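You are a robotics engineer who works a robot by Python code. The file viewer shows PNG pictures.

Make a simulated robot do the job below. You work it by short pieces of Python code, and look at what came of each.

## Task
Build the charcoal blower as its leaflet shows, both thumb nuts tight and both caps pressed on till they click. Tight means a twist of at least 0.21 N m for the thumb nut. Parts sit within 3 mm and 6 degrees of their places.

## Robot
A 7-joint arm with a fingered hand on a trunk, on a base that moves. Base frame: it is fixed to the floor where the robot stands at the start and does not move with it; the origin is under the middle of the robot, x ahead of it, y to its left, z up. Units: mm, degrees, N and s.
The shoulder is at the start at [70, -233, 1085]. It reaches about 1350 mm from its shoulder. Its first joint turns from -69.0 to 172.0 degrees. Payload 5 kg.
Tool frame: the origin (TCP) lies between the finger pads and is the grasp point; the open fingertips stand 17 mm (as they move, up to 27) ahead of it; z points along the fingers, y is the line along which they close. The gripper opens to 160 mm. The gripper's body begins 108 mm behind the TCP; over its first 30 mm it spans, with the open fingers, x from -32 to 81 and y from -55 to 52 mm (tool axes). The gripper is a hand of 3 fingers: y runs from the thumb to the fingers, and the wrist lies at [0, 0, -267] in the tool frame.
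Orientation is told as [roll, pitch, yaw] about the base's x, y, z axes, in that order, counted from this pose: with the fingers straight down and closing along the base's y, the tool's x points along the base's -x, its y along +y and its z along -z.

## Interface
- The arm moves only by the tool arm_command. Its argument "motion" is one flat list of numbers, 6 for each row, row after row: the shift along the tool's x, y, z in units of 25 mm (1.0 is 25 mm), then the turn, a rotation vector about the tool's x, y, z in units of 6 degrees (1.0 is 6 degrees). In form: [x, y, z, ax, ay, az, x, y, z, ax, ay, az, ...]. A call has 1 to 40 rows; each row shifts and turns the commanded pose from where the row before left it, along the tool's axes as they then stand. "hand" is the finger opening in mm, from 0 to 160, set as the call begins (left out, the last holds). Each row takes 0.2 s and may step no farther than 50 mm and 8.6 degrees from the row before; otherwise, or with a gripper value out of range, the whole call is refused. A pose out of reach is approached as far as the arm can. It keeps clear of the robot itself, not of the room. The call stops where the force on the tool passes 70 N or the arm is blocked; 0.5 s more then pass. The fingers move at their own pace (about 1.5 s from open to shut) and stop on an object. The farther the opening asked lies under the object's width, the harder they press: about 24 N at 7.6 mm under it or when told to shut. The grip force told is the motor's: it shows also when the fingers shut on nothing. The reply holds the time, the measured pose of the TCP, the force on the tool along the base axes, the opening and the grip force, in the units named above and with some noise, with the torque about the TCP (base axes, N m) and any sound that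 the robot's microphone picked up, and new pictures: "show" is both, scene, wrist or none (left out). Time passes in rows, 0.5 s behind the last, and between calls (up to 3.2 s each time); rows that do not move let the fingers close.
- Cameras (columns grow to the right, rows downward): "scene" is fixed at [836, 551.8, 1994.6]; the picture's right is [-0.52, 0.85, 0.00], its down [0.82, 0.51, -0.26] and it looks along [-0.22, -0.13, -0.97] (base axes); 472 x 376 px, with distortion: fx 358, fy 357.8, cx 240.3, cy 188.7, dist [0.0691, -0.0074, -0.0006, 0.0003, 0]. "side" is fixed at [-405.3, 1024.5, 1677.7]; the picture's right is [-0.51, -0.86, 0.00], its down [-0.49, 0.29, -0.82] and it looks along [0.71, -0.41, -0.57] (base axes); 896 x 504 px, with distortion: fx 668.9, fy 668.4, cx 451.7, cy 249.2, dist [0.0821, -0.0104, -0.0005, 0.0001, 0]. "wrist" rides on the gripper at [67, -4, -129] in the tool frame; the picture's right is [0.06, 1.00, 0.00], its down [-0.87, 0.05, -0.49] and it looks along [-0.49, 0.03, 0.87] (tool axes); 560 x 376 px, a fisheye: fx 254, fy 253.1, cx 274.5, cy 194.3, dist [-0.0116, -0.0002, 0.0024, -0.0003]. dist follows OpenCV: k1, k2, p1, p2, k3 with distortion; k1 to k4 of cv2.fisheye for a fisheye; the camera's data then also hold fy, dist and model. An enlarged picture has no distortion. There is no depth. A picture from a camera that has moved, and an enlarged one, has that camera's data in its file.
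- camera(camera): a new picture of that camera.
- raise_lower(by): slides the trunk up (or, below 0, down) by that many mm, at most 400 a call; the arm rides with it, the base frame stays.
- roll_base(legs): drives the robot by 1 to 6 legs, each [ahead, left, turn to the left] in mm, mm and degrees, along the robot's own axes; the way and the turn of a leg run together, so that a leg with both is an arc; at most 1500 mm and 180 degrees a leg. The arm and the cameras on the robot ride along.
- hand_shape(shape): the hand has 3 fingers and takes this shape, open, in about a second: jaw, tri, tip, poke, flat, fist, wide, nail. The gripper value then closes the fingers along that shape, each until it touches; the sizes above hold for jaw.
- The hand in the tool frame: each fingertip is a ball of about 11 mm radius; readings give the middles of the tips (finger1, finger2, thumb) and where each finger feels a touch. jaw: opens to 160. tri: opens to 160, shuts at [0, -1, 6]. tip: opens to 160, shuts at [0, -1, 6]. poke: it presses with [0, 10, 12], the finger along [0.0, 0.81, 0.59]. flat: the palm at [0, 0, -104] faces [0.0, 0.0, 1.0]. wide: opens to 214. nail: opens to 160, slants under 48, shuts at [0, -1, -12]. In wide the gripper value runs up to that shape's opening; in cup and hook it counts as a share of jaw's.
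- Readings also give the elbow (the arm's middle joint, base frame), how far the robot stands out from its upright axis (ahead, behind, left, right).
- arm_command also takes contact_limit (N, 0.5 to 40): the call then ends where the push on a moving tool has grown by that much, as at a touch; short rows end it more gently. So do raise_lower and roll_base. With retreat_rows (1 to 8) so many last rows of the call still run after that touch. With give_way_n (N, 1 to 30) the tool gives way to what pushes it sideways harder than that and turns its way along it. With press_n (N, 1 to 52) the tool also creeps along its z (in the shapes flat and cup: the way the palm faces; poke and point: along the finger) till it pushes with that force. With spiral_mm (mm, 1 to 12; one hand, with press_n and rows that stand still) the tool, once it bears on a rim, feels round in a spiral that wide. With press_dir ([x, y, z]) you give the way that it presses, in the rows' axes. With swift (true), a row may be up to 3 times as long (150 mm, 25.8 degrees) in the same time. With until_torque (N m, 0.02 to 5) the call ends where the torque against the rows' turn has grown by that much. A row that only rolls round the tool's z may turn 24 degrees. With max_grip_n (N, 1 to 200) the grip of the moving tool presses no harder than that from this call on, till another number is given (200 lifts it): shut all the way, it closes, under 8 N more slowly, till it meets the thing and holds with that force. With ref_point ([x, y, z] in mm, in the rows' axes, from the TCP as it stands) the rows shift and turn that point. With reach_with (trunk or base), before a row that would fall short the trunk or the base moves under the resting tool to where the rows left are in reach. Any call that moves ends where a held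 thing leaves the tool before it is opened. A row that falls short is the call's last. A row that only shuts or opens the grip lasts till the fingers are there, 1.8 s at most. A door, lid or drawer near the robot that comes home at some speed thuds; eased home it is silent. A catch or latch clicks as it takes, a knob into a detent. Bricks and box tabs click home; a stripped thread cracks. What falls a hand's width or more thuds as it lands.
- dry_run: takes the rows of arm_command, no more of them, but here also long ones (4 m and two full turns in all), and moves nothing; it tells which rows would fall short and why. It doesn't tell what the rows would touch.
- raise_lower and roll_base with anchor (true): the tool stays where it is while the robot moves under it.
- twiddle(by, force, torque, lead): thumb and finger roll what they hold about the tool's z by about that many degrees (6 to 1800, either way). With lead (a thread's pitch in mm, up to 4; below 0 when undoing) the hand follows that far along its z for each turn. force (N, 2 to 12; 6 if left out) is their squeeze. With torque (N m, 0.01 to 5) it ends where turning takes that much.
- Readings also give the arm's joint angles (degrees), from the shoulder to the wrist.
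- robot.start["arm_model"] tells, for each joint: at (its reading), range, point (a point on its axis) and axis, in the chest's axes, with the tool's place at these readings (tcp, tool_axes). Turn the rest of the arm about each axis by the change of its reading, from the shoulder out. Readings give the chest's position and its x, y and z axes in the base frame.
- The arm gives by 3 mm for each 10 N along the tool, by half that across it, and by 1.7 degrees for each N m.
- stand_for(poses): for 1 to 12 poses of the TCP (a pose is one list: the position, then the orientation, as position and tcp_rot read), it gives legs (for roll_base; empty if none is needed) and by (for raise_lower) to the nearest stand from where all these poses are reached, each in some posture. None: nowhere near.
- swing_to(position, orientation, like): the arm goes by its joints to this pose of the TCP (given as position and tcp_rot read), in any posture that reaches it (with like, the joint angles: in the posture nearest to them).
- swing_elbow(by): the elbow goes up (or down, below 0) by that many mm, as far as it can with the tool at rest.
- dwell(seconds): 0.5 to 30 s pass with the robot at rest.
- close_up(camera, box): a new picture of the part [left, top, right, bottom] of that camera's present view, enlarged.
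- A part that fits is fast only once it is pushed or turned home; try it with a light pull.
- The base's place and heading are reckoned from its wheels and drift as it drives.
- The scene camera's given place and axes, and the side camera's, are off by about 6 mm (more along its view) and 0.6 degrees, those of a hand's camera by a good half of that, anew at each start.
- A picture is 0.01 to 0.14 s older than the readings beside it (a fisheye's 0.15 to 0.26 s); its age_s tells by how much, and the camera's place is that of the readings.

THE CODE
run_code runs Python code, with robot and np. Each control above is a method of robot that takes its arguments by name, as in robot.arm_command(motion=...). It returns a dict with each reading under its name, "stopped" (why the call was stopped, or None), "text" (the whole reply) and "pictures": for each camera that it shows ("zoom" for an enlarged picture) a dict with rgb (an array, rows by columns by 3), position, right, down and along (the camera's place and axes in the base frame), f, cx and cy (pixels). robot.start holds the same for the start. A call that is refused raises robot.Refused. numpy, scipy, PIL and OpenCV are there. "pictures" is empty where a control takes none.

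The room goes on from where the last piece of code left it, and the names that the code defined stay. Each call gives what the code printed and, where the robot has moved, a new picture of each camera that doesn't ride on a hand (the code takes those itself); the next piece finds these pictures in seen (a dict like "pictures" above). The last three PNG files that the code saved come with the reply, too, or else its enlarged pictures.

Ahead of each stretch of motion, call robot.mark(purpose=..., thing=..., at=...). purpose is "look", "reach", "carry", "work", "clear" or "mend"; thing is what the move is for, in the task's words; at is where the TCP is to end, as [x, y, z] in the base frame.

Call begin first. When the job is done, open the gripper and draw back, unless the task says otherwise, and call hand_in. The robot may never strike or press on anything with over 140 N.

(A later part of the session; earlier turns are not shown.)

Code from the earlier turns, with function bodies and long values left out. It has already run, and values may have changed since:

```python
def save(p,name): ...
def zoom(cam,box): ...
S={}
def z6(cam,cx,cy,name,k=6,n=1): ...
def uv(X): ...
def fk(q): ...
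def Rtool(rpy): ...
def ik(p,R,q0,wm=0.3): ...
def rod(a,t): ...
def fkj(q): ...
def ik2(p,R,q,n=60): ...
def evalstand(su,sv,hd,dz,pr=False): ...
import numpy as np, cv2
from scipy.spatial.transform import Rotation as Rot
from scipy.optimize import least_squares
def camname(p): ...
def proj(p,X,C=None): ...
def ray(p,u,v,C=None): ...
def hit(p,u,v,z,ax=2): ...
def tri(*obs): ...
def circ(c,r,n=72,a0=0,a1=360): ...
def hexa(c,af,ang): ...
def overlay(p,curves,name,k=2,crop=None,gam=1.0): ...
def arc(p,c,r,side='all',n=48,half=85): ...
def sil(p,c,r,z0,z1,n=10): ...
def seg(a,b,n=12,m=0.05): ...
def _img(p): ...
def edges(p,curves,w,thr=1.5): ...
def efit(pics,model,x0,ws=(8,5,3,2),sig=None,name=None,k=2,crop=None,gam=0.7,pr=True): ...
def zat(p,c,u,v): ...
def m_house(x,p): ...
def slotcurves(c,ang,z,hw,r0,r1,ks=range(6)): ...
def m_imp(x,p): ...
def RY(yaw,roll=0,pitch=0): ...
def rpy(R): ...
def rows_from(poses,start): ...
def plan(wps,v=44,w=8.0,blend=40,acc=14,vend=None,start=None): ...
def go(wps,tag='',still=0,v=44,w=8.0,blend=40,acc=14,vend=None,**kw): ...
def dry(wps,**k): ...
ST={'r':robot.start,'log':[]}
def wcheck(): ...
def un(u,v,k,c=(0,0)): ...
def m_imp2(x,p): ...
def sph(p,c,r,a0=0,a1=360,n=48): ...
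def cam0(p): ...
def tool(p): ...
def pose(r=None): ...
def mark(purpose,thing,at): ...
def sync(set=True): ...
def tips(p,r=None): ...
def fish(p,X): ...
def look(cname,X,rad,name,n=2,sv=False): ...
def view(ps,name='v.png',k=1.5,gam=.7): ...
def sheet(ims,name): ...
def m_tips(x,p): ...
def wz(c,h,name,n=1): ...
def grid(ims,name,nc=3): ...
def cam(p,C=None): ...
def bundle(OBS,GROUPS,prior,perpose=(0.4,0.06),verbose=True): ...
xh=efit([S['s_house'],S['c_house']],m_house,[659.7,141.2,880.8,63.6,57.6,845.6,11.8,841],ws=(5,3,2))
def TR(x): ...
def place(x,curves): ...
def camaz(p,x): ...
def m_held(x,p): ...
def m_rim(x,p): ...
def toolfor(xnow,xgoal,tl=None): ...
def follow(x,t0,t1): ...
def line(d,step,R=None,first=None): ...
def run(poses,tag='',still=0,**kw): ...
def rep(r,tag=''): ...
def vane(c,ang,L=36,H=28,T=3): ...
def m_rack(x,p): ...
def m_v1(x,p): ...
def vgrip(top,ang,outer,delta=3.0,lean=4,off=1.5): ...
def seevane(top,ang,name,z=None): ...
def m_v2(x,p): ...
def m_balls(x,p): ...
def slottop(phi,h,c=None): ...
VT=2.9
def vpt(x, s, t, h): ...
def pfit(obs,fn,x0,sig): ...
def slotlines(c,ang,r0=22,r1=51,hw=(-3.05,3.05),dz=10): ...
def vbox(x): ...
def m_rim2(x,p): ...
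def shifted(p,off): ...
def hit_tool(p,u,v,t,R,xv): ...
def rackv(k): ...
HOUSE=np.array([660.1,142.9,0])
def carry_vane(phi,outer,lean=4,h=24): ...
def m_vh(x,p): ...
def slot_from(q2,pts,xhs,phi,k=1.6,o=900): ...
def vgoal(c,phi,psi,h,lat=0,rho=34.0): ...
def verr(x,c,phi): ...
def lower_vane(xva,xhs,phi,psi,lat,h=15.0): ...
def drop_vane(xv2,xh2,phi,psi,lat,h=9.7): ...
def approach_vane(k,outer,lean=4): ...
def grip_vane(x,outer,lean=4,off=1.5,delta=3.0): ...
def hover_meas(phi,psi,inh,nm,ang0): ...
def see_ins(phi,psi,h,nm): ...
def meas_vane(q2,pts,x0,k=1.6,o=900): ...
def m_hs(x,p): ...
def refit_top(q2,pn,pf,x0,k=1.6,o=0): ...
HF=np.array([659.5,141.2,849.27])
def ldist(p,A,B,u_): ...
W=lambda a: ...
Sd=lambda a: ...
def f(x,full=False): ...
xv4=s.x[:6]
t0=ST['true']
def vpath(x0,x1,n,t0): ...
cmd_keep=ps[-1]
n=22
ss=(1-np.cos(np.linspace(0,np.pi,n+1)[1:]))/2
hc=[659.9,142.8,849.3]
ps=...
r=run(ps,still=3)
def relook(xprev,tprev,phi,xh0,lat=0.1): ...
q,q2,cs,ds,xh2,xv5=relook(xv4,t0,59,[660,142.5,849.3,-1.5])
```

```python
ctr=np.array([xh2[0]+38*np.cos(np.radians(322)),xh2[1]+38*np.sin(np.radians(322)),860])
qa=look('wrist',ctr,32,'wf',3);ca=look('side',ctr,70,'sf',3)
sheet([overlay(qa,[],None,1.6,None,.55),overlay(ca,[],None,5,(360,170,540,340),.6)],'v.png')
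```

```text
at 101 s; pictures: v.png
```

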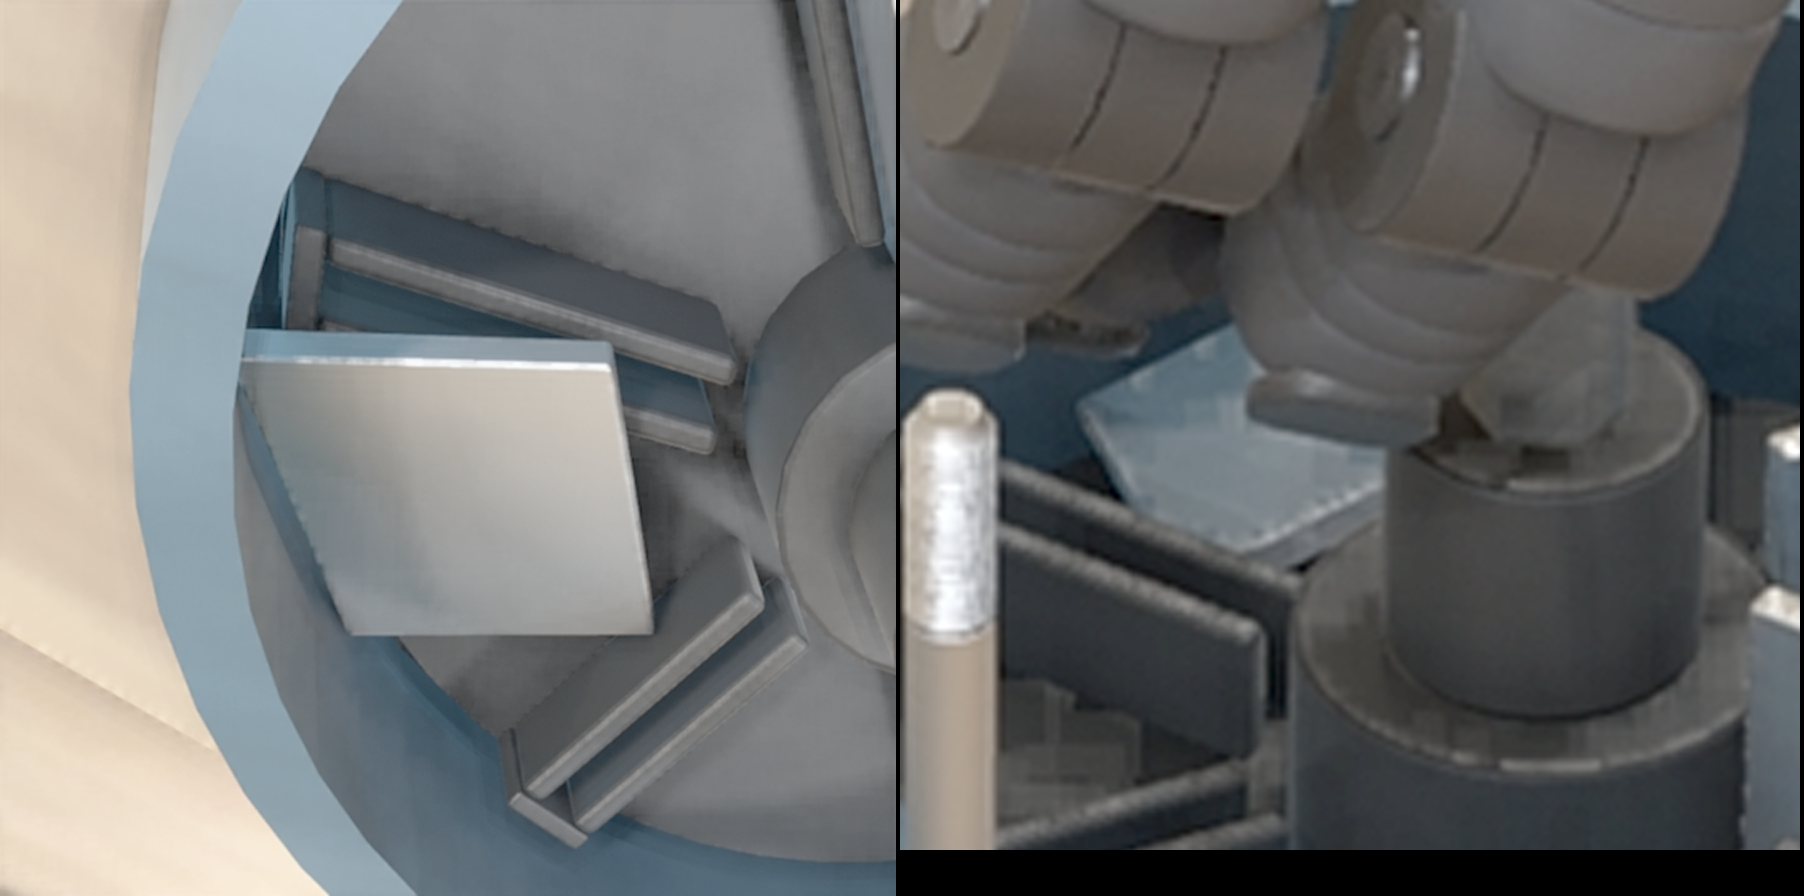

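```python
cas=shifted(ca,xh2[:3]-HF);Sd=lambda a:un(a[0]-900,a[1],5,(360,170))
def plate(x,a,b):
    Rr=Rot.from_rotvec(x[3:6]).as_matrix()
    return lambda i,j,k:x[:3]+Rr@[i*a/2,j*b/2,k*VT/2]
for a_,b_ in[(33.7,27.8),(27.8,33.7)]:
    def f(x):
        V=plate(x,a_,b_);r=[]
        for k,pt in[((1,-1,1),(240,359)),((-1,-1,1),(611,366)),((-1,1,1),(653,633)),((1,1,1),(352,634)),((-1,-1,-1),(610,342))]: r+=list(proj(qa,V(*k))[0]-W(pt))
        for k,pt in[((1,1,1),(1080,401)),((-1,1,1),(1245,548))]: r+=list((proj(cas,V(*k))[0]-Sd(pt))*1.5)
        return np.array(r)
    s=least_squares(f,np.r_[ctr,0,0,np.radians(-35)]);V=plate(s.x,a_,b_);print(a_,b_,s.cost,s.fun.round(1))
    for k in[(1,-1),(-1,-1),(-1,1),(1,1)]:
        X=V(*k,0)-xh2[:3];print('  ',X.round(1),'r %.1f ang %.0f'%(np.hypot(*X[:2]),np.degrees(np.arctan2(X[1],X[0]))))
    nrm=Rot.from_rotvec(s.x[3:6]).as_matrix()[:,2];print('  normal',nrm.round(2),np.degrees(np.arccos(nrm[2])))
    S['fall%d'%a_]=s.x
```

```text
33.7 27.8 672.2449235917167 [-18.9  -6.8  -0.3  -3.9  22.6   8.8  -4.8  -0.1   6.1  -0.6  -9.9  10.8  -6.3  -4.7]
   [ 38.8 -45.2  -1.4] r 59.6 ang -49
   [ 12.9 -27.7  11.2] r 30.5 ang -65
   [28.3 -4.5 10.7] r 28.7 ang -9
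   [ 54.2 -22.   -1.9] r 58.5 ang -22
  normal [ 0.32 -0.19  0.93] 21.996859011257733
27.8 33.7 174.05549576609462 [ -9.5  -0.1   2.4   1.7   6.2  -0.8   1.6  -1.    2.4  -2.4   4.7  -4.  -11.7   4.5]
   [ 31.8 -48.7  15.1] r 58.2 ang -57
   [ 11.  -30.7  19.1] r 32.6 ang -70
   [30.2 -5.9  6.8] r 30.8 ang -11
   [ 51.  -23.9   2.8] r 56.3 ang -25
  normal [0.34 0.19 0.92] 23.07396368564671
at 101 s; pictures: none, as the robot has not moved
```

```python
rng=np.random.default_rng(0);sols=[]
for a_,b_ in[(33.7,27.8),(27.8,33.7)]:
    def f(x):
        V=plate(x,a_,b_);r=[]
        for k,pt in[((1,1,1),(240,359)),((-1,1,1),(611,366)),((-1,-1,1),(653,633)),((1,-1,1),(352,634)),((-1,1,-1),(610,342))][:5]: r+=list(proj(qa,V(k[0],-k[1],k[2]))[0]-W(pt))
        return np.array(r)
    for i in range(25):
        s=least_squares(f,np.r_[ctr,(Rot.from_rotvec(rng.normal(0,.5,3))*Rot.from_euler('z',-35,degrees=True)).as_rotvec()]);sols.append((round(s.cost,1),a_,b_,s.x))
sols.sort(key=lambda a:a[0]);seen_=set()
for cst,a_,b_,x_ in sols:
    if (cst,a_) in seen_ or len(seen_)>2: continue
    seen_.add((cst,a_));V=plate(x_,a_,b_);print(cst,a_,b_)
    for k in[(1,-1),(-1,-1),(-1,1),(1,1)]:
        X=V(*k,0)-xh2[:3];print('  ',X.round(1),'r %.1f ang %.0f'%(np.hypot(*X[:2]),np.degrees(np.arctan2(X[1],X[0]))),((proj(cas,V(*k,1))[0]-[360,170])*5+[900,0]).round())
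    nrm=Rot.from_rotvec(x_[3:6]).as_matrix()[:,2];print('  normal',nrm.round(2),np.degrees(np.arccos(nrm[2])))
```

```text
2.5 27.8 33.7
   [ 33.9 -46.3   8.5] r 57.4 ang -54 [1470.  243.]
   [ 13.3 -27.9  11.8] r 30.9 ang -65 [1582.  425.]
   [33.5 -3.3  0.8] r 33.6 ang -6 [1145.  634.]
   [ 54.1 -21.7  -2.5] r 58.3 ang -22 [1041.  448.]
  normal [0.3  0.17 0.94] 20.339655926744758
57.7 33.7 27.8
   [ 46.3 -37.5 -21.3] r 59.5 ang -39 [1259.  584.]
   [ 19.9 -18.9 -11.6] r 27.4 ang -43 [1434.  725.]
   [36.6  3.2 -8.9] r 36.7 ang 5 [1063.  774.]
   [ 62.9 -15.4 -18.6] r 64.8 ang -14 [895. 631.]
  normal [ 0.18 -0.25  0.95] 17.698564572913146
782.0 27.8 33.7
   [ 41.1 -38.5 -11.2] r 56.3 ang -43 [1348.  500.]
   [ 21.5 -18.8 -13.4] r 28.6 ang -41 [1433.  752.]
   [ 26.4 -10.3  18.8] r 28.4 ang -21 [1315.  416.]
   [ 45.9 -30.   21. ] r 54.9 ang -33 [1230.  164.]
  normal [-0.7  -0.66  0.28] 73.79230570420809
at 101 s; pictures: none, as the robot has not moved
```

```python
ST['cmd']=ST['true']
HOUSE=np.array([660.0,142.7,0])
HUBT=np.array([-0.2,3.0,5.5])   # hub axis at fingertip height, tool frame
def hubpose(c,z,psi,Q=np.eye(3),roll=1.8):
    """tool pose holding the impeller whose disc-top centre is (c,z), tilted by Q"""
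    R=Q@RY(psi,roll);return np.array([c[0],c[1],z])+Q@[0,0,32.0]-R@HUBT,R
def tiltQ(direction,ang):
    a=np.radians(direction);return Rot.from_rotvec(np.radians(ang)*np.array([-np.sin(a),np.cos(a),0])).as_matrix()
def pourpose(rimpt,direction,ang,psi):
    Q=tiltQ(direction,ang);a=np.radians(direction);low=Q@np.array([55*np.cos(a),55*np.sin(a),-3]);c=np.array(rimpt,float)-low
    return hubpose(c[:2],c[2],psi,Q)
p,R=ST['cmd']
seq=[(p+[0,0,50],R),hubpose(HOUSE,900,8),hubpose(HOUSE,849.3,8),hubpose(HOUSE,960,8),hubpose((660,250),960,78),hubpose((670,350),960,148),hubpose((690,455),930,218)]
for rim,dr,psi in[((645,455,826),175,218),((650,440,826),240,283-360+360-0)][:1]:
    s2=seq+[pourpose(rim,dr,a,psi) for a in(10,25,40,50,60)]
    print(robot.dry_run(motion=rows_from(s2,ST['cmd']))['text'])
```

```text
would fall short: row 11, 12 (row 11: joint 2, 5 at its end (1 is at the shoulder); short by 9.0 mm and 7.0 degrees; the last pose is in reach with the trunk moved by 100.0 mm; with reach_with the robot looks for a place from which the rows are in reach)
fingertips at the last pose, as now bent (base frame): [[385.0, 697.0, 903.0], [382.0, 673.0, 885.0], [375.0, 692.0, 887.0]]
at 101 s; pictures: scene, side
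```

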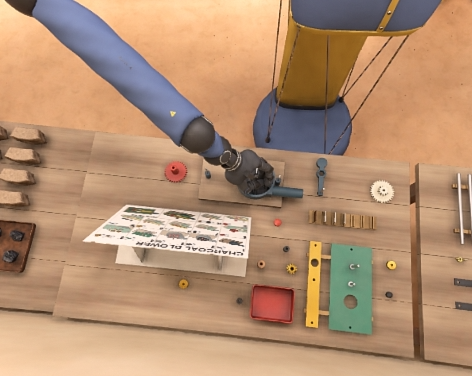

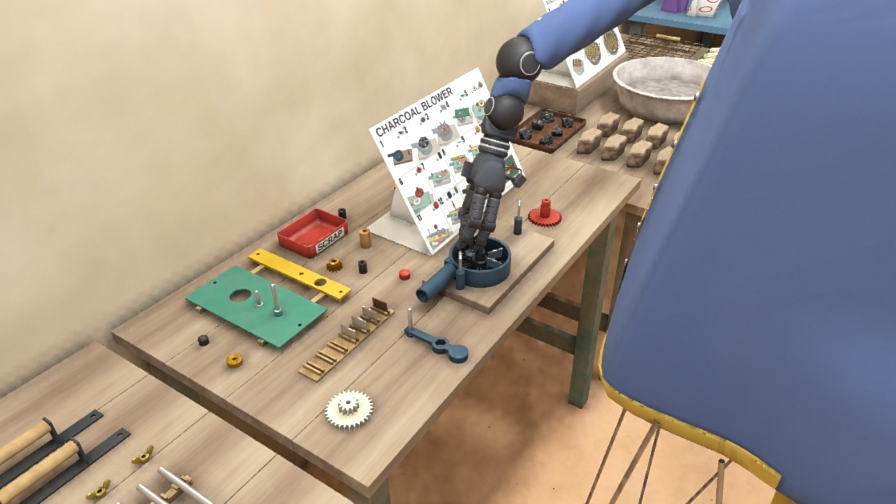

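```python
for rim,dr in[((645,450,826),205),((650,445,826),220)]:
    psi=dr+28
    s2=seq[:-1]+[hubpose((690,465),930,psi)]+[pourpose(rim,dr,a,psi) for a in(10,25,40,50,60)]
    print(dr,robot.dry_run(motion=rows_from(s2,ST['cmd']))['text'])
```

```text
205 would fall short: row 11, 12 (row 11: joint 3, 5 at its end (1 is at the shoulder); short by 3.0 mm and 2.0 degrees; another posture of the arm reaches the last pose; with reach_with the robot looks for a place from which the rows are in reach)
fingertips at the last pose, as now bent (base frame): [[386.0, 690.0, 905.0], [389.0, 670.0, 882.0], [376.0, 684.0, 889.0]]
220 would fall short: row 11, 12 (row 11: joint 3, 7 at its end (1 is at the shoulder); short by 8.0 mm and 6.0 degrees; another posture of the arm reaches the last pose; with reach_with the robot looks for a place from which the rows are in reach)
fingertips at the last pose, as now bent (base frame): [[391.0, 687.0, 905.0], [399.0, 669.0, 882.0], [383.0, 678.0, 889.0]]
at 101 s; pictures: scene, side
```

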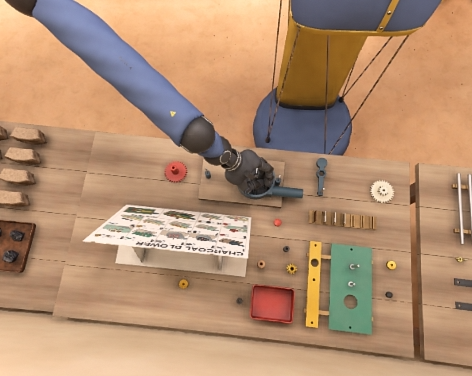

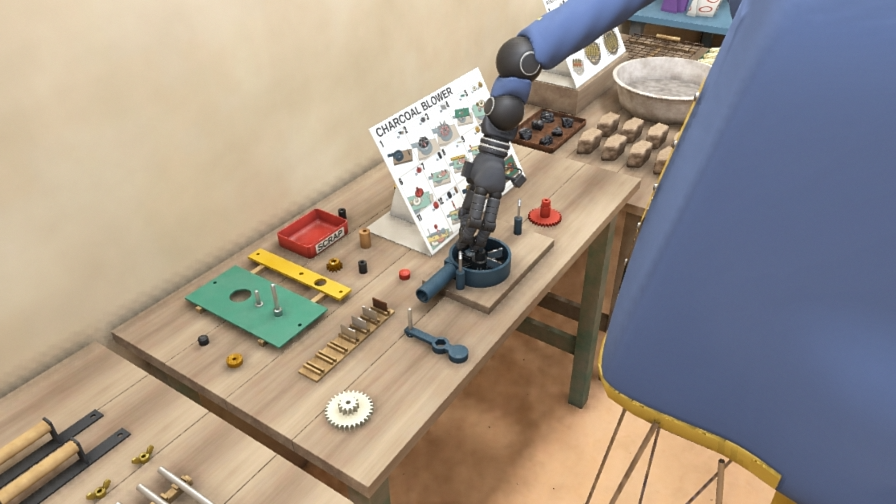

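```python
p,R=ST['cmd'];hov=hubpose(HOUSE,849.3+42,8)
mark('mend','impeller',hov[0])
r=go([(p+[0,0,38],R),(hov[0]+[0,0,22],hov[1]),hov],v=25,w=7,blend=[15,12],hand=28,still=2);sync()
q=look('wrist',np.r_[HOUSE[:2],872],70,'wo')
def m_top(x,p):
    u,v,z,ang=x;az=camaz(p,[*HOUSE[:2],0,0]);H=hexa((u,v,z+54.2),10,ang+30)
    return [circ((u,v,z+31.6),xh[4],80,az-90,az+90),circ((u,v,z+31.6),xh[3],80,az-90,az+90),circ((u,v,z+31.6),xh[3],20,az+160,az+200),circ((u,v,z+18),16.5,30,az-100,az+100),circ((u,v,z+37),10.4,24,az-100,az+100)]+[seg(H[i],H[i+1],4,.2) for i in range(6)]
xo=efit([q],m_top,[*HOUSE[:2],849.3,-1.4],ws=(10,6,4,3,2),sig=[3,3,3,1])
sheet([overlay(q,m_top(xo,q),None,1.6,None,.55)],'v.png')
```

```text
t 103.7 p [660.8 141.2 928.1] rpy [ 1.8 -0.7  8.1] F [ 0.1 -0.2 -0.4] T [-0.02 -0.01  0.  ] w 27.7 g 0.1  ['mean force: [0.06, 0.44, 0.1]']
true [661.5 140.3 928.6] [ 1.92 -0.6   7.98] -cmd [ 1.3  0.7 -0.1] -read [ 0.7 -1.   0.5]
fit [660.55 143.83 849.    -1.42] n 254 med 0.25 inl 0.93
at 104 s; pictures: scene, side, v.png
```

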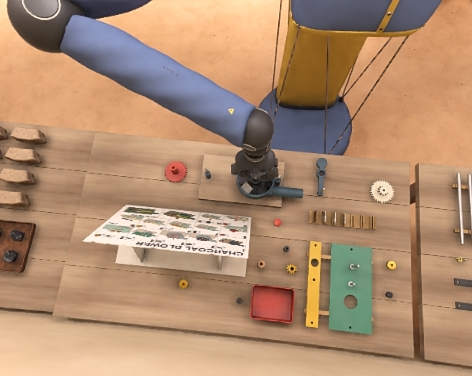

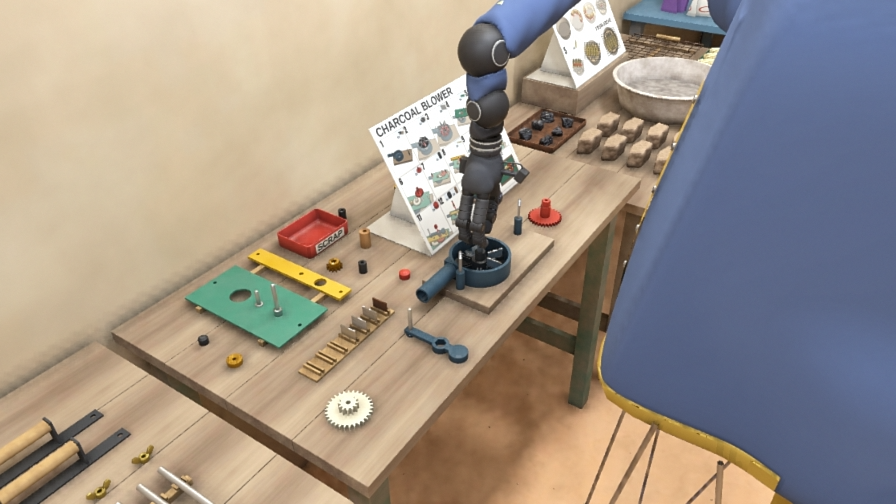

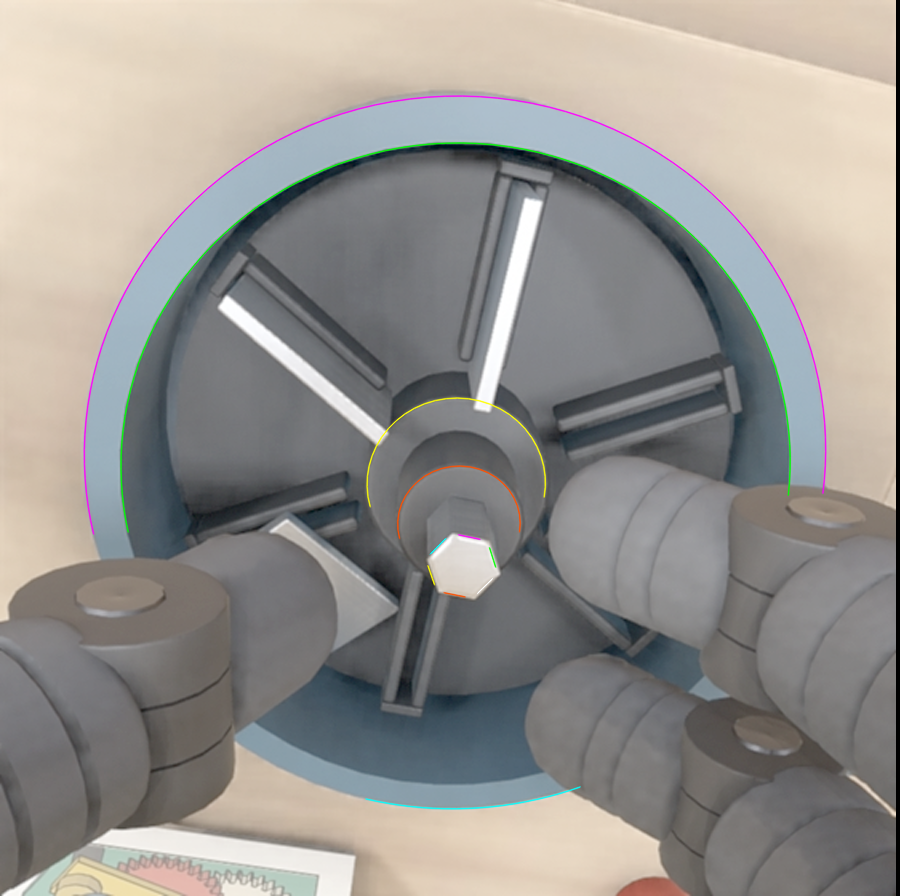

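```python
g=hubpose(xo[:2],xo[2],8)
mark('mend','impeller',g[0])
r=go([(g[0]+[0,0,25],g[1]),g],v=12,blend=8,contact_limit=4)
if not r['stopped']:
    r=run([],still=4,hand=0,max_grip_n=18)
    mark('mend','impeller',g[0]+[0,0,50])
    r=run(line([0,0,50],5),contact_limit=6,still=1)
sync();t=ST['true'][0]
q=look('wrist',t+[0,0,-36],66,'wp');c=look('side',t+[0,0,-36],70,'sp');view([q,c],'v.png',1.3,.55)
```

```text
t 105.9 p [659.6 142.7 884.8] rpy [ 2.  -0.1  8.1] F [0.2 0.1 0.2] T [0.03 0.02 0.03] w 27.7 g 0.1  []
 t 107.7 p [659.6 142.3 884.6] rpy [1.9 0.  8. ] F [ 1.1 -1.4  0.1] T [-0.01 -0.05 -0.01] w 11.2 g 14.6  ['mean force: [0.36, -0.53, 0.28]', 'touch: [[8.2, 10.3, 6.7], [-9.4, 10.8, 6.2], [-0.4, -7.9, 5.1]]']
 t 110.1 p [659.9 143.  936.4] rpy [1.7 0.2 7.9] F [ 0.   0.1 -1.6] T [ 0.02 -0.02 -0.01] w 11.2 g 18.0  ['touch: [[9.1, 9.5, 4.3], [-9.5, 9.4, 6.3], [0.2, -7.1, 5.1]]']
true [659.4 141.7 936.8] [1.79 0.38 8.08] -cmd [-1.4  1.   0.4] -read [-0.6 -1.3  0.4]
at 110 s; pictures: scene, side, v.png
```

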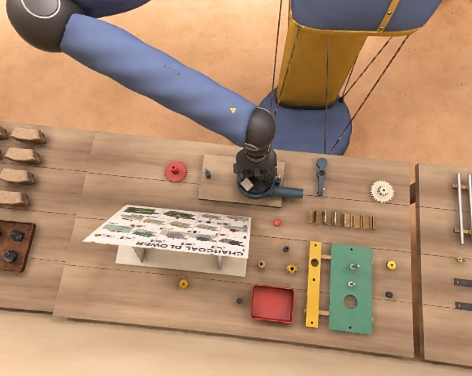

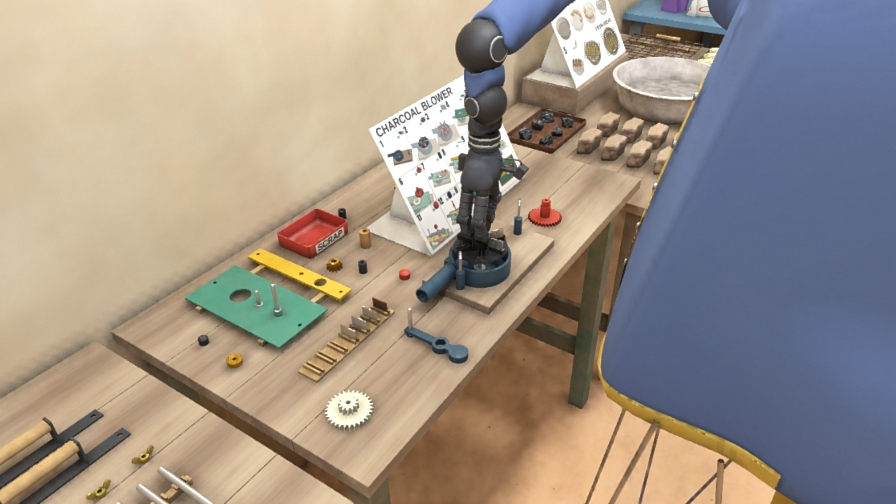

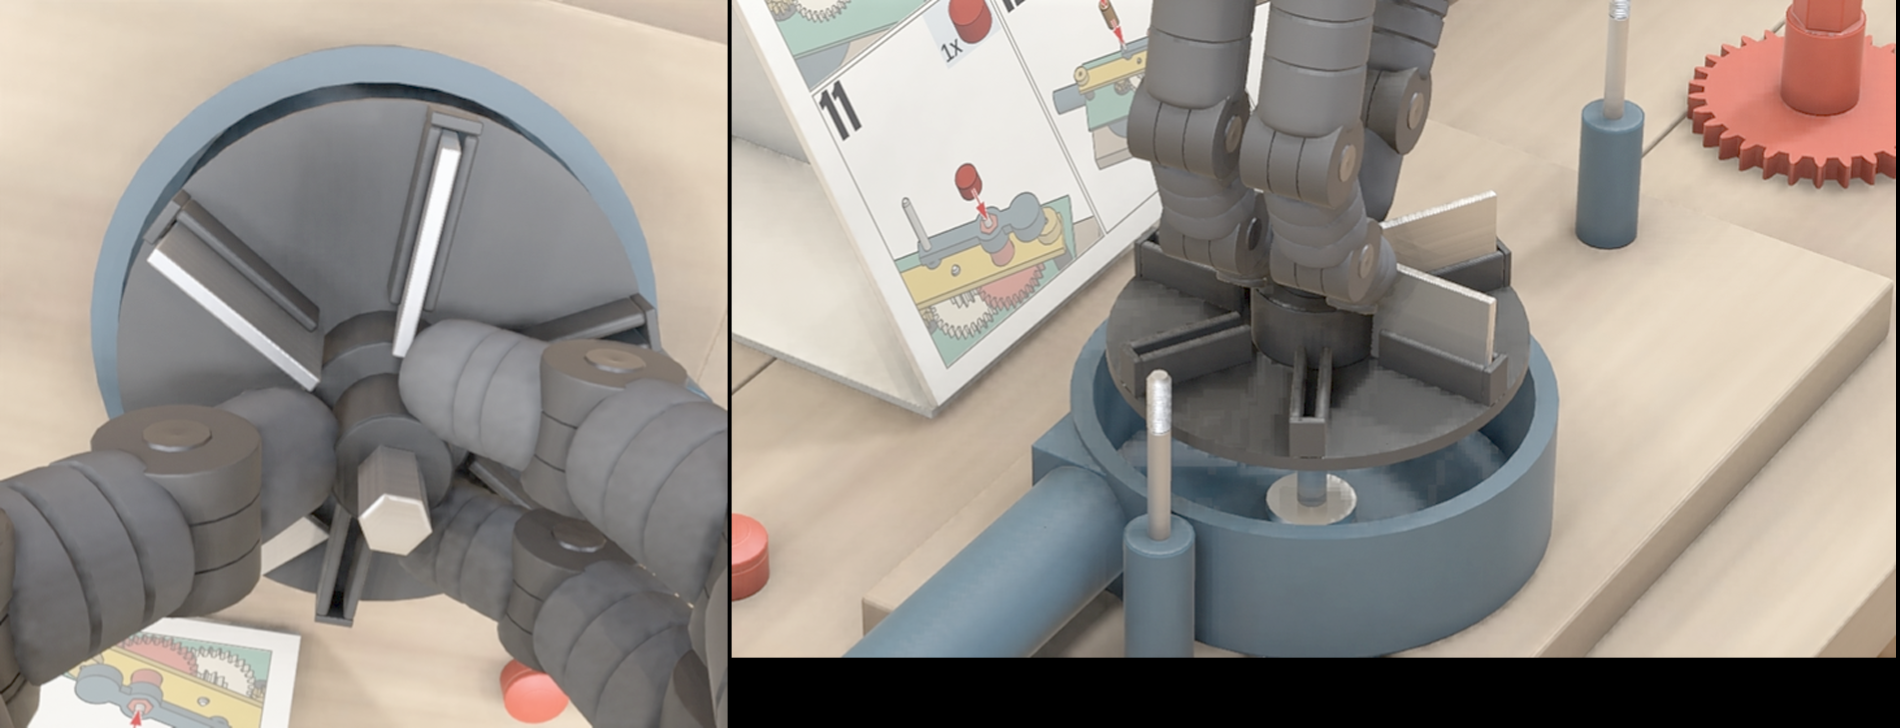

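```python
DR=205;PSI=233
p,R=ST['cmd']
wp=[hubpose(HOUSE,952,20),hubpose((668,270),958,110),hubpose((685,440),940,200),hubpose((690,468),868,PSI)]
mark('mend','vane',pourpose((642,448,826),DR,28,PSI)[0])
r=go(wp,v=30,w=7.5,blend=[25,60,40],acc=6)
ps=[pourpose((642,448,z),DR,a,PSI) for a,z in[(2,860),(5,853),(9,845),(13,837),(17,831),(21,828),(25,826.5),(28,826)]]
r=run(ps,still=2,contact_limit=5);sync(False)
c=look('side',np.array([660,455,850]),90,'sq');q=look('wrist',np.array([660,455,840]),66,'wq');view([q,c],'v.png',1.3,.6)
```

```text
t 117.6 p [688.2 470.1 905.4] rpy [   1.7    0.2 -127.4] F [-0.1  0.2 -1.4] T [-0.03  0.    0.04] w 10.7 g 18.5  ['touch: [[8.7, 10.1, 5.9], [-9.3, 8.8, 6.3], [-0.2, -7.3, 6.0]]']
 t 119.9 p [668.6 464.6 887. ] rpy [  15.9   24.6 -123.9] F [-0.5 -0.1 -1.5] T [-0.01  0.03  0.01] w 10.7 g 18.4  ['mean force: [0.6, 0.1, -1.01]', 'touch: [[8.9, 9.8, 5.2], [-10.0, 9.5, 5.7], [-0.1, -5.7, 6.0]]']
true [666.4 463.4 887.2] [  15.83   24.66 -123.98] -cmd [-0.1  0.7  0.4] -read [-2.2 -1.2  0.2]
at 120 s; pictures: scene, side, v.png
```

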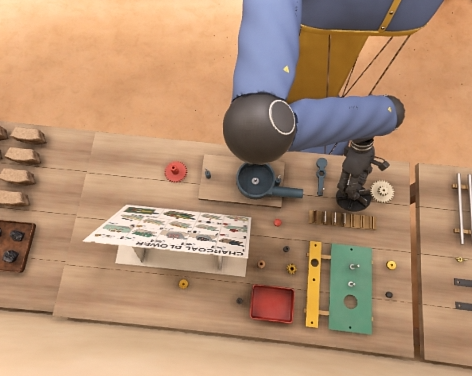

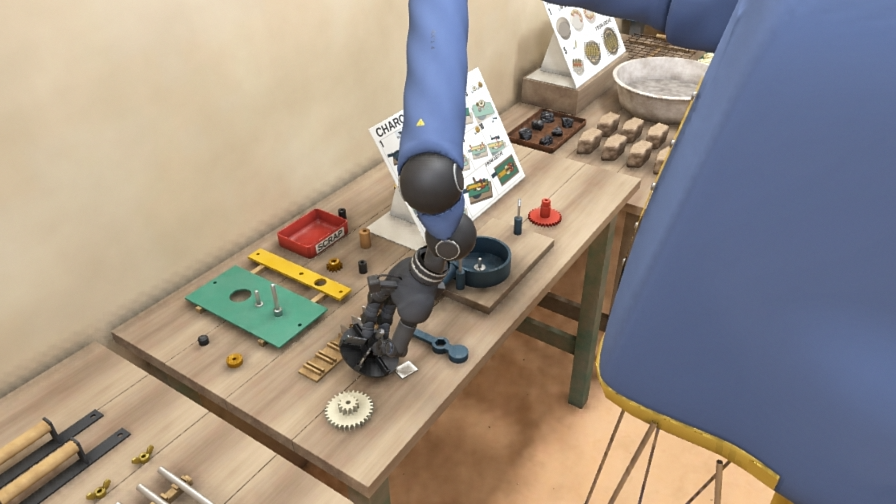

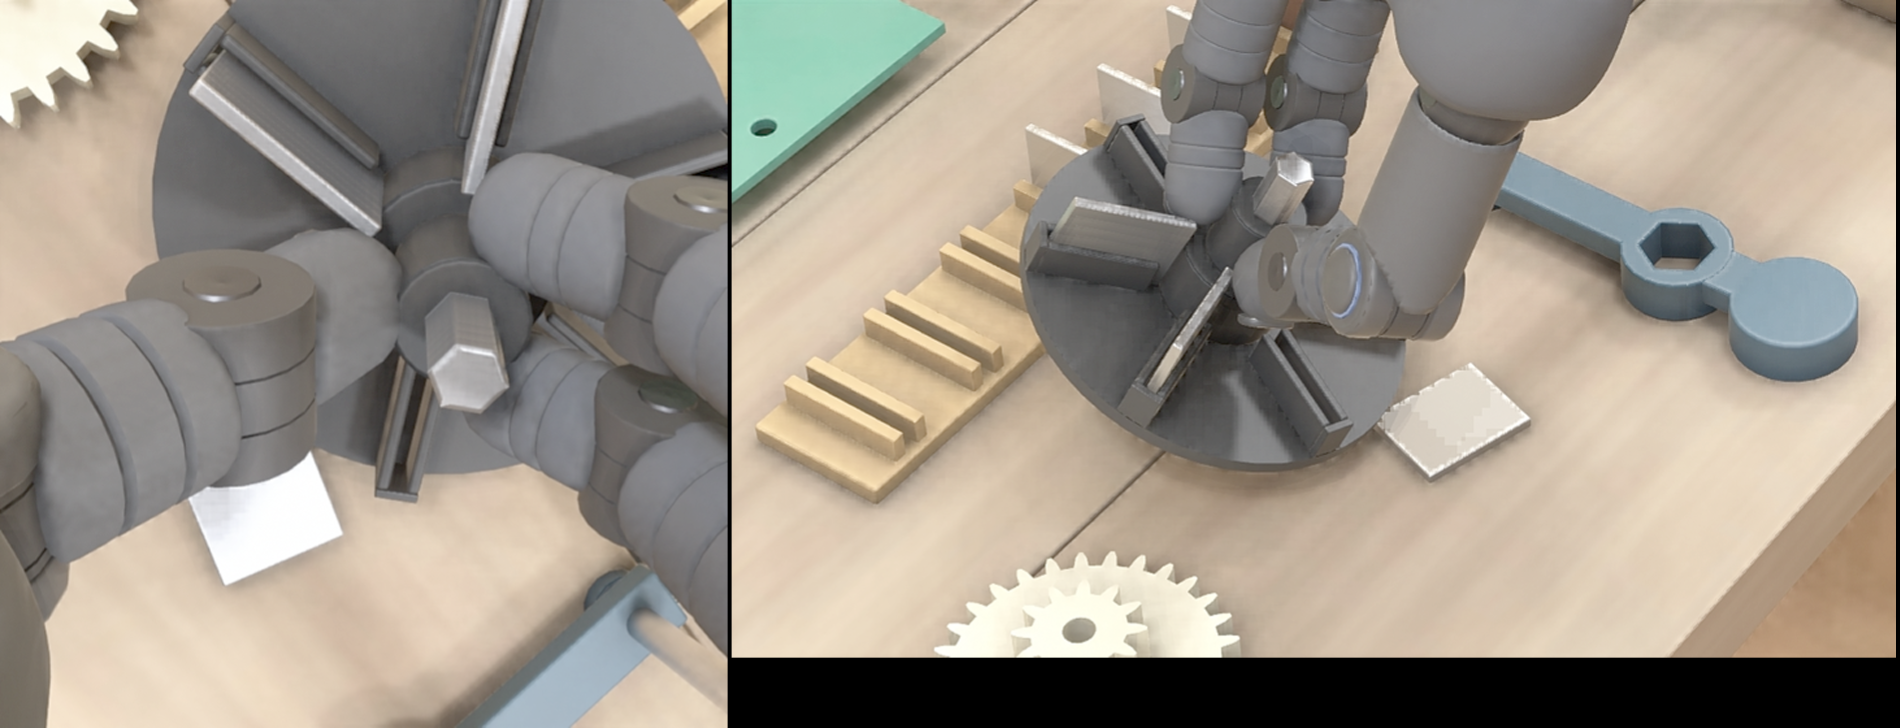

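```python
ps=[pourpose((642+d,448+d*.5,z),DR,a,PSI) for a,z,d in[(26,830,2),(22,838,3),(16,852,3),(10,868,2),(5,888,0)]]
hov=hubpose(HOUSE,880,218)
mark('mend','impeller',hov[0])
ps+=plan([hubpose((682,420),950,228),hubpose((662,170),962,218),hubpose(HOUSE,925,218),hubpose(HOUSE,897,218)],start=ps[-1],v=40,blend=[50,30,12],acc=12)
r=run(ps,still=2);sync()
a=look('wrist',HOUSE+[0,0,885],78,'w5r');b=look('side',HOUSE+[0,0,890],70,'s5r')
def m_held2(x,p):
    az=camaz(p,x)
    if camname(p)=='wrist':
        H=hexa((0,0,54.2),10,30)
        cs=[circ((0,0,0),54.85,60,az-100,az+70),circ((0,0,0),54.85,8,az+165,az+200)]+[seg(H[i],H[i+1],4,.2) for i in range(6)]+[circ((0,0,37),10.4,16,az-80,az+20)]
    else: cs=[circ((0,0,-3),54.85,40,az-80,az+80)]
    return place(x,cs)
t,R=tool(a);c0=t+R@HUBT-[0,0,32]
xr=efit([a],m_rim,[*HOUSE[:2],880.9],ws=(10,6,4,3,2),sig=[5,5,1])
bs=shifted(b,xr-[*HF[:2],880.87])
xa=efit([a,bs],m_held2,[*c0,28.6,0,0],ws=(8,5,3,2),sig=[5,5,5,3,2,2])
sheet([overlay(a,m_held2(xa,a)+m_rim(xr,a),None,1.5,None,.55),overlay(bs,m_held2(xa,bs),None,2,(220,80,720,506),.55)],'v.png')
```

```text
t 124.3 p [658.7 146.4 933.3] rpy [   1.5    0.2 -142.1] F [ 0.4 -0.5 -1.2] T [-0.01  0.02  0.  ] w 10.7 g 18.3  ['mean force: [-0.07, 0.16, -1.73]', 'touch: [[10.3, 9.5, 4.6], [-9.0, 10.1, 5.7], [0.2, -6.9, 4.7]]']
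true [657.  146.3 933.7] [   1.47    0.26 -142.15] -cmd [-1.2  1.  -0.7] -read [-1.7 -0.1  0.4]
fit [658.98 145.49 881.3 ] n 67 med 0.23 inl 1.0
fit [658.78 144.24 896.93  29.41   1.16   1.17] n 140 med 0.46 inl 0.79
at 124 s; pictures: scene, side, v.png
```

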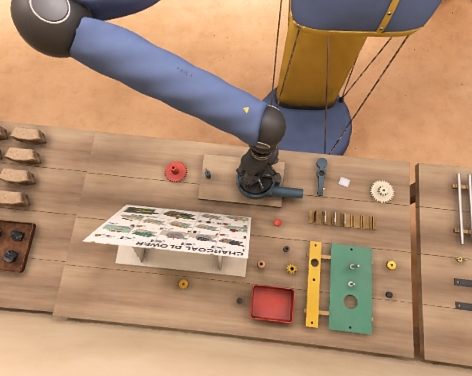

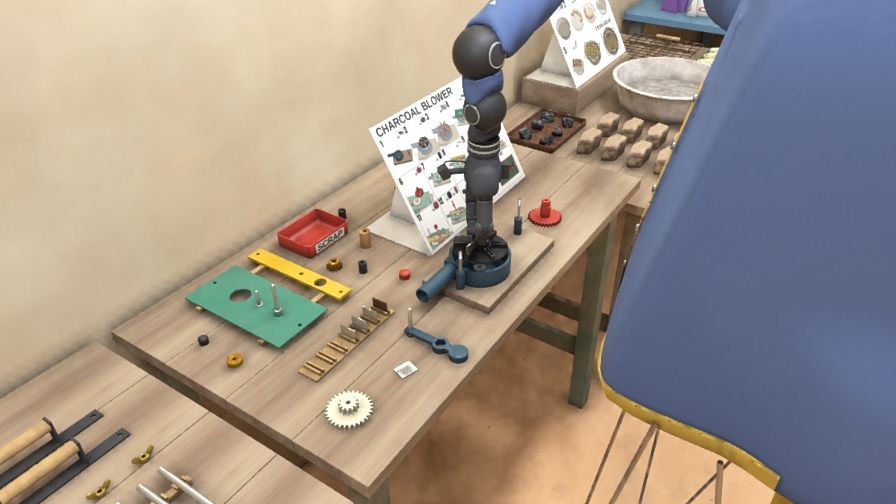

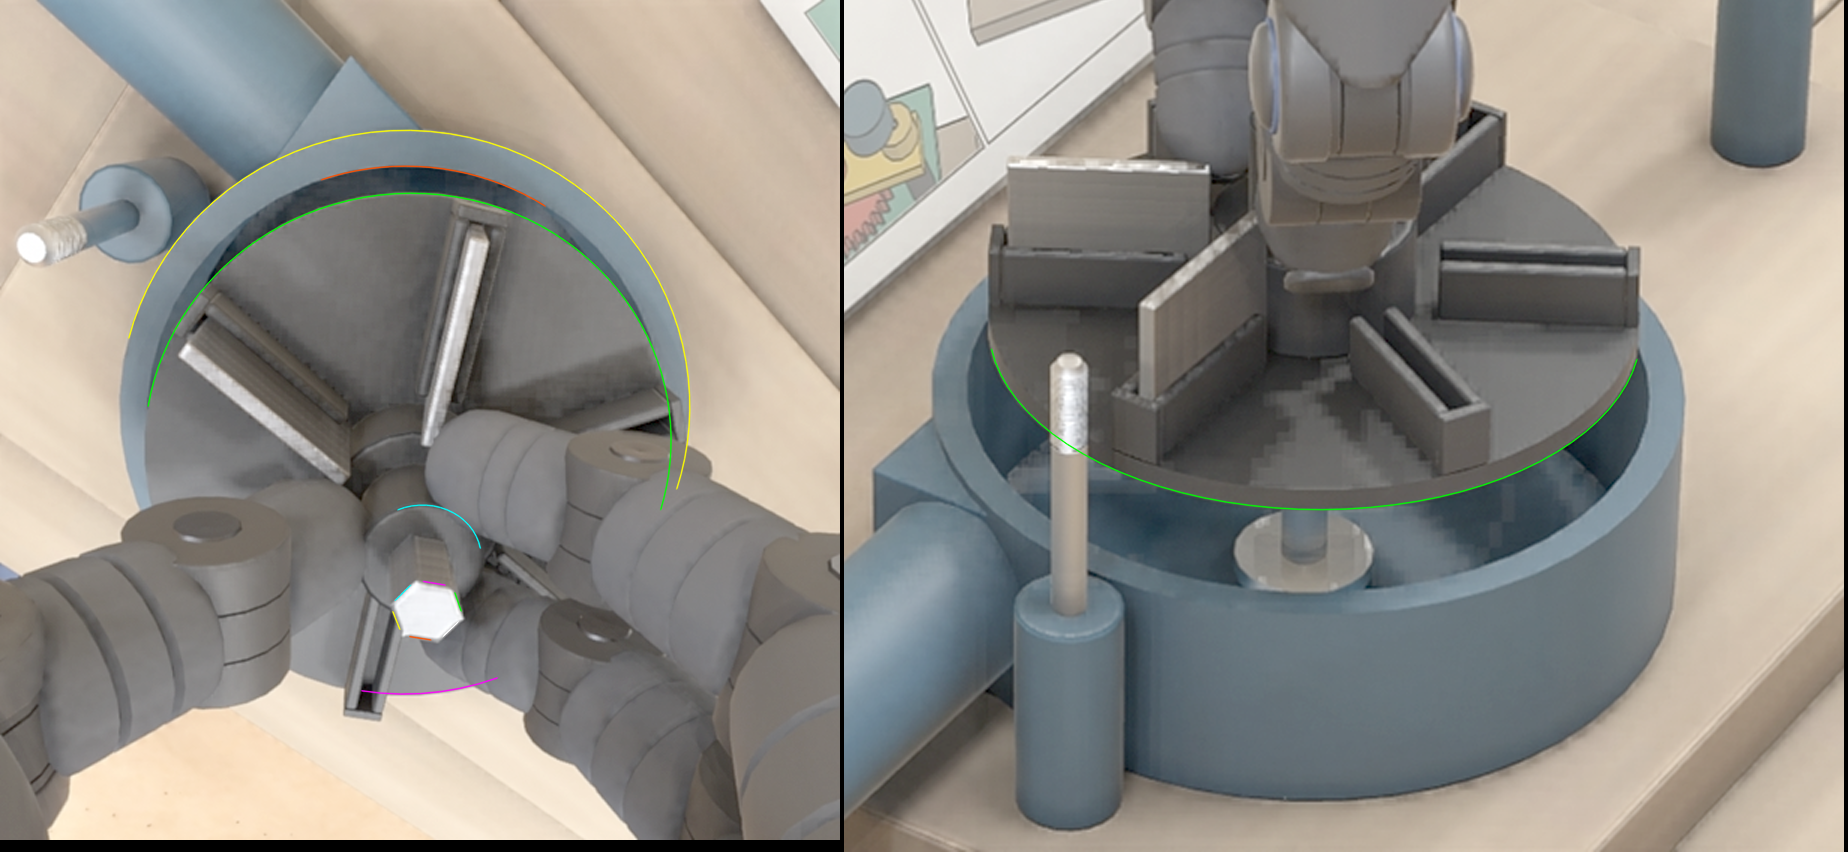

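```python
t0=ST['true']
g1=toolfor(xa,[*xr[:2],888,29,0,0]);g2=toolfor(xa,[*xr[:2],xr[2]-6.3,29,0,0])
mark('mend','impeller',g2[0])
r=go([g1,g2],v=12,blend=5,still=2);sync()
a=look('wrist',HOUSE+[0,0,875],72,'w6r')
def m_rim(x,p):
    az=camaz(p,[*HOUSE[:2],0,0]);return [circ(x[:3],xh[3],50,az-100,az+65),circ(x[:3],xh[4],20,az-30,az+15)]
def m_rim3(x,p):
    az=camaz(p,[*HOUSE[:2],0,0]);return m_rim(x,p)+[circ(x[:3],xh[3],12,az+160,az+205)]
xa6=efit([a],m_held2,follow(xa,t0,ST['true']),ws=(5,3,2),sig=[5,5,.3,3,2,2]);xr=efit([a],m_rim3,xr,ws=(8,6,4,3,2),sig=[5,5,1])
d=xr[:2]-xa6[:2];print('offset',d)
if np.linalg.norm(d)<1.5:
    dz=xr[2]-31.6-xa6[2]
    mark('mend','impeller',ST['cmd'][0]+[*d,dz])
    r=run(line([0,0,dz-2],3,first=[*d,0]),contact_limit=5);print('expected dz',dz);sync(False)
    a=look('wrist',HOUSE+[0,0,865],75,'w7r');xr=efit([a],m_rim3,xr,ws=(8,6,4,3,2),sig=[5,5,1]);xa7=efit([a],m_held2,[*xr[:2],xr[2]-31.4,29,0,0],ws=(5,3,2),sig=[5,5,3,3,2,2])
view([a],'v.png',1.4,.55)
```

```text
t 125.5 p [659.  148.  911.5] rpy [   3.4    0.4 -142.4] F [ 0.1 -0.3 -1.5] T [0.02 0.02 0.01] w 10.7 g 17.8  ['mean force: [0.04, 0.03, -1.57]', 'touch: [[9.1, 9.9, 5.1], [-9.4, 9.3, 5.7], [0.2, -6.7, 5.0]]']
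true [657.5 147.  911. ] [   3.51    0.45 -142.4 ] -cmd [ 1.  -1.3 -0.8] -read [-1.5 -1.  -0.5]
fit [660.12 144.01 874.97  28.97  -0.53  -0.21] n 101 med 0.33 inl 0.82
fit [659.48 144.86 879.17] n 80 med 0.24 inl 0.99
offset [-0.6379619   0.85758467]
 t 128.1 p [657.  148.9 885.5] rpy [   3.4    0.4 -142.4] F [ 0.1 -0.  -1.2] T [-0.01  0.04  0.03] w 11.0 g 17.5 STOP stopped in row 10: the force on the tool changed by as much as was asked; the commanded pose now lies on the row's line, as far along as the tool got ['touch: [[8.5, 10.0, 4.7], [-9.6, 10.0, 5.7], [-0.1, -5.9, 4.7]]']
expected dz -27.405755118974298
true [657.8 147.8 885.7] [   3.49    0.28 -142.4 ] -cmd [ 1.  -0.1  0.7] -read [ 0.8 -1.1  0.2]
fit [660.62 144.35 880.55] n 81 med 0.24 inl 0.98
fit [660.48 144.54 849.56  29.12  -0.37   0.11] n 94 med 0.39 inl 0.78
at 128 s; pictures: scene, side, v.png
```

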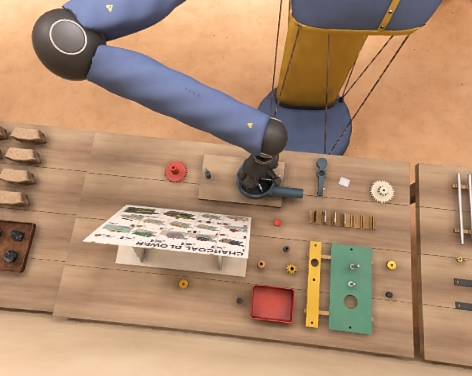

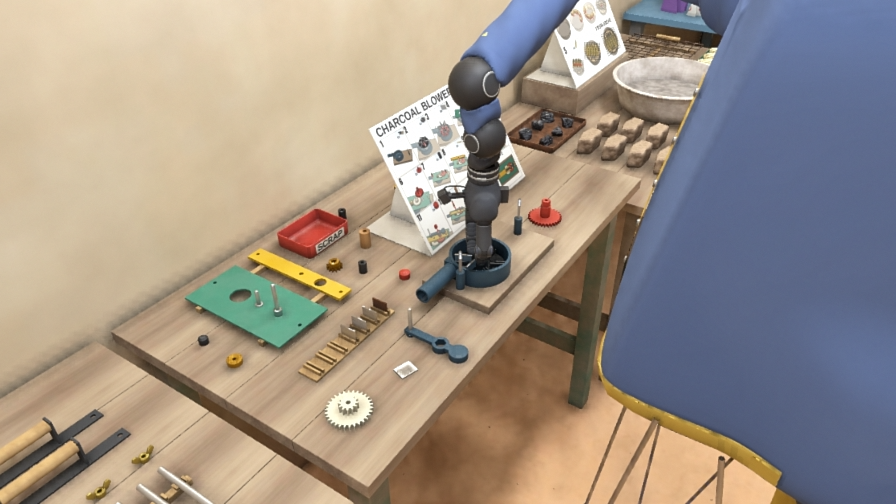

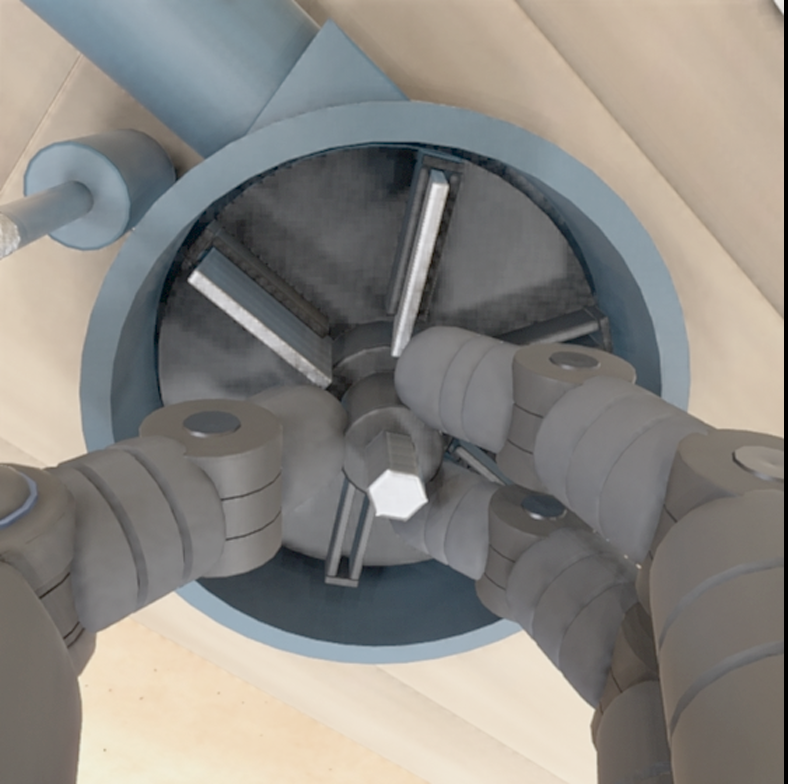

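```python
def approach_vane(k,outer,lean=4,rel=None):
    g=vgrip(rackv(k),0,outer,lean=lean);hov=(g[0]+[0,0,14],g[1]);p,R=ST['cmd'];y0=(rpy(R)[2]+90)%360-90
    mark('reach','vane',hov[0])
    ori=lambda f:vgrip([0,0,0],y0*f,outer,lean=lean)[1]
    wp=[(p+[0,0,42],R),(np.r_[p[:2]+[5,15],985],ori(.85)),(np.r_[(p[:2]+hov[0][:2])/2,985],ori(.45)),(np.array([hov[0][0]-8,hov[0][1]-25,970]),g[1]),(hov[0]+[0,0,25],g[1]),hov]
    ps=plan(wp,blend=[15,45,40,50,15],w=8.3)
    if rel: r=run(ps[:3],hand=rel);ps=ps[3:]
    r=run(ps,still=2,hand=9);sync()
    q=look('wrist',rackv(k)+[0,0,8],34,'wv%d'%k)
    x=efit([q],m_v2,[*rackv(k),0],ws=(10,6,4,3,2),sig=[3,3,1,3])
    pos,_=cam(q);x[:3]+=(x[:3]-pos)*((853.5-x[2])*0.6/(x[2]-pos[2]))
    print('vane',x.round(2))
    c=look('side',np.r_[HOUSE[:2],875],70,'sd')
    sheet([overlay(q,m_v2(x,q),None,1.3,None,.6),overlay(c,[],None,2,(220,60,680,430),.55)],'v.png')
    return q,x
ST['cmd']=ST['true'];p,R=ST['cmd']
mark('clear','impeller',p+[0,0,45])
r=run([(p,R)]*2+plan([(p+[0,0,45],R)],v=25),hand=24)
p,R=ST['cmd'];g=vgrip(rackv(2),0,1);hov=(g[0]+[0,0,14],g[1])
mark('reach','vane',hov[0])
r=go([(np.r_[p[:2]+[3,10],985],RY(205,2.5,2)),(np.array([705,290,990]),RY(105,2.5,4)),(np.array([hov[0][0]-8,hov[0][1]-25,970]),g[1]),(hov[0]+[0,0,25],g[1]),hov],blend=[30,40,50,15],w=8.3,hand=9,still=2);sync()
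k=2;q=look('wrist',rackv(k)+[0,0,8],34,'wv%d'%k)
x=efit([q],m_v2,[*rackv(k),0],ws=(10,6,4,3,2),sig=[3,3,1,3])
pos,_=cam(q);x[:3]+=(x[:3]-pos)*((853.5-x[2])*0.6/(x[2]-pos[2]));print(x)
c=look('side',np.r_[HOUSE[:2],875],70,'sd')
sheet([overlay(q,m_v2(x,q),None,1.3,None,.6),overlay(c,[],None,2,(220,60,680,430),.55)],'v.png')
```

```text
t 130.6 p [657.3 148.8 930.3] rpy [   3.5    0.4 -142.3] F [ 1.1  0.8 -0.2] T [-0.01  0.02  0.  ] w 24.5 g 0.1  []
 t 137.6 p [760.2 444.7 877.5] rpy [2.5 3.8 0.1] F [ 0.2  0.6 -0.5] T [-0.01  0.03  0.02] w 9.2 g 0.0  ['mean force: [-0.02, 0.27, 0.26]']
true [761.  444.1 877.6] [2.54 3.89 0.13] -cmd [ 2.  -0.4  1.2] -read [ 0.8 -0.6  0.1]
fit [741.99 441.94 890.53   0.25] n 37 med 0.14 inl 0.89
[749.05715896 442.75511271 868.31191784   0.25414554]
at 138 s; pictures: scene, side, v.png
```

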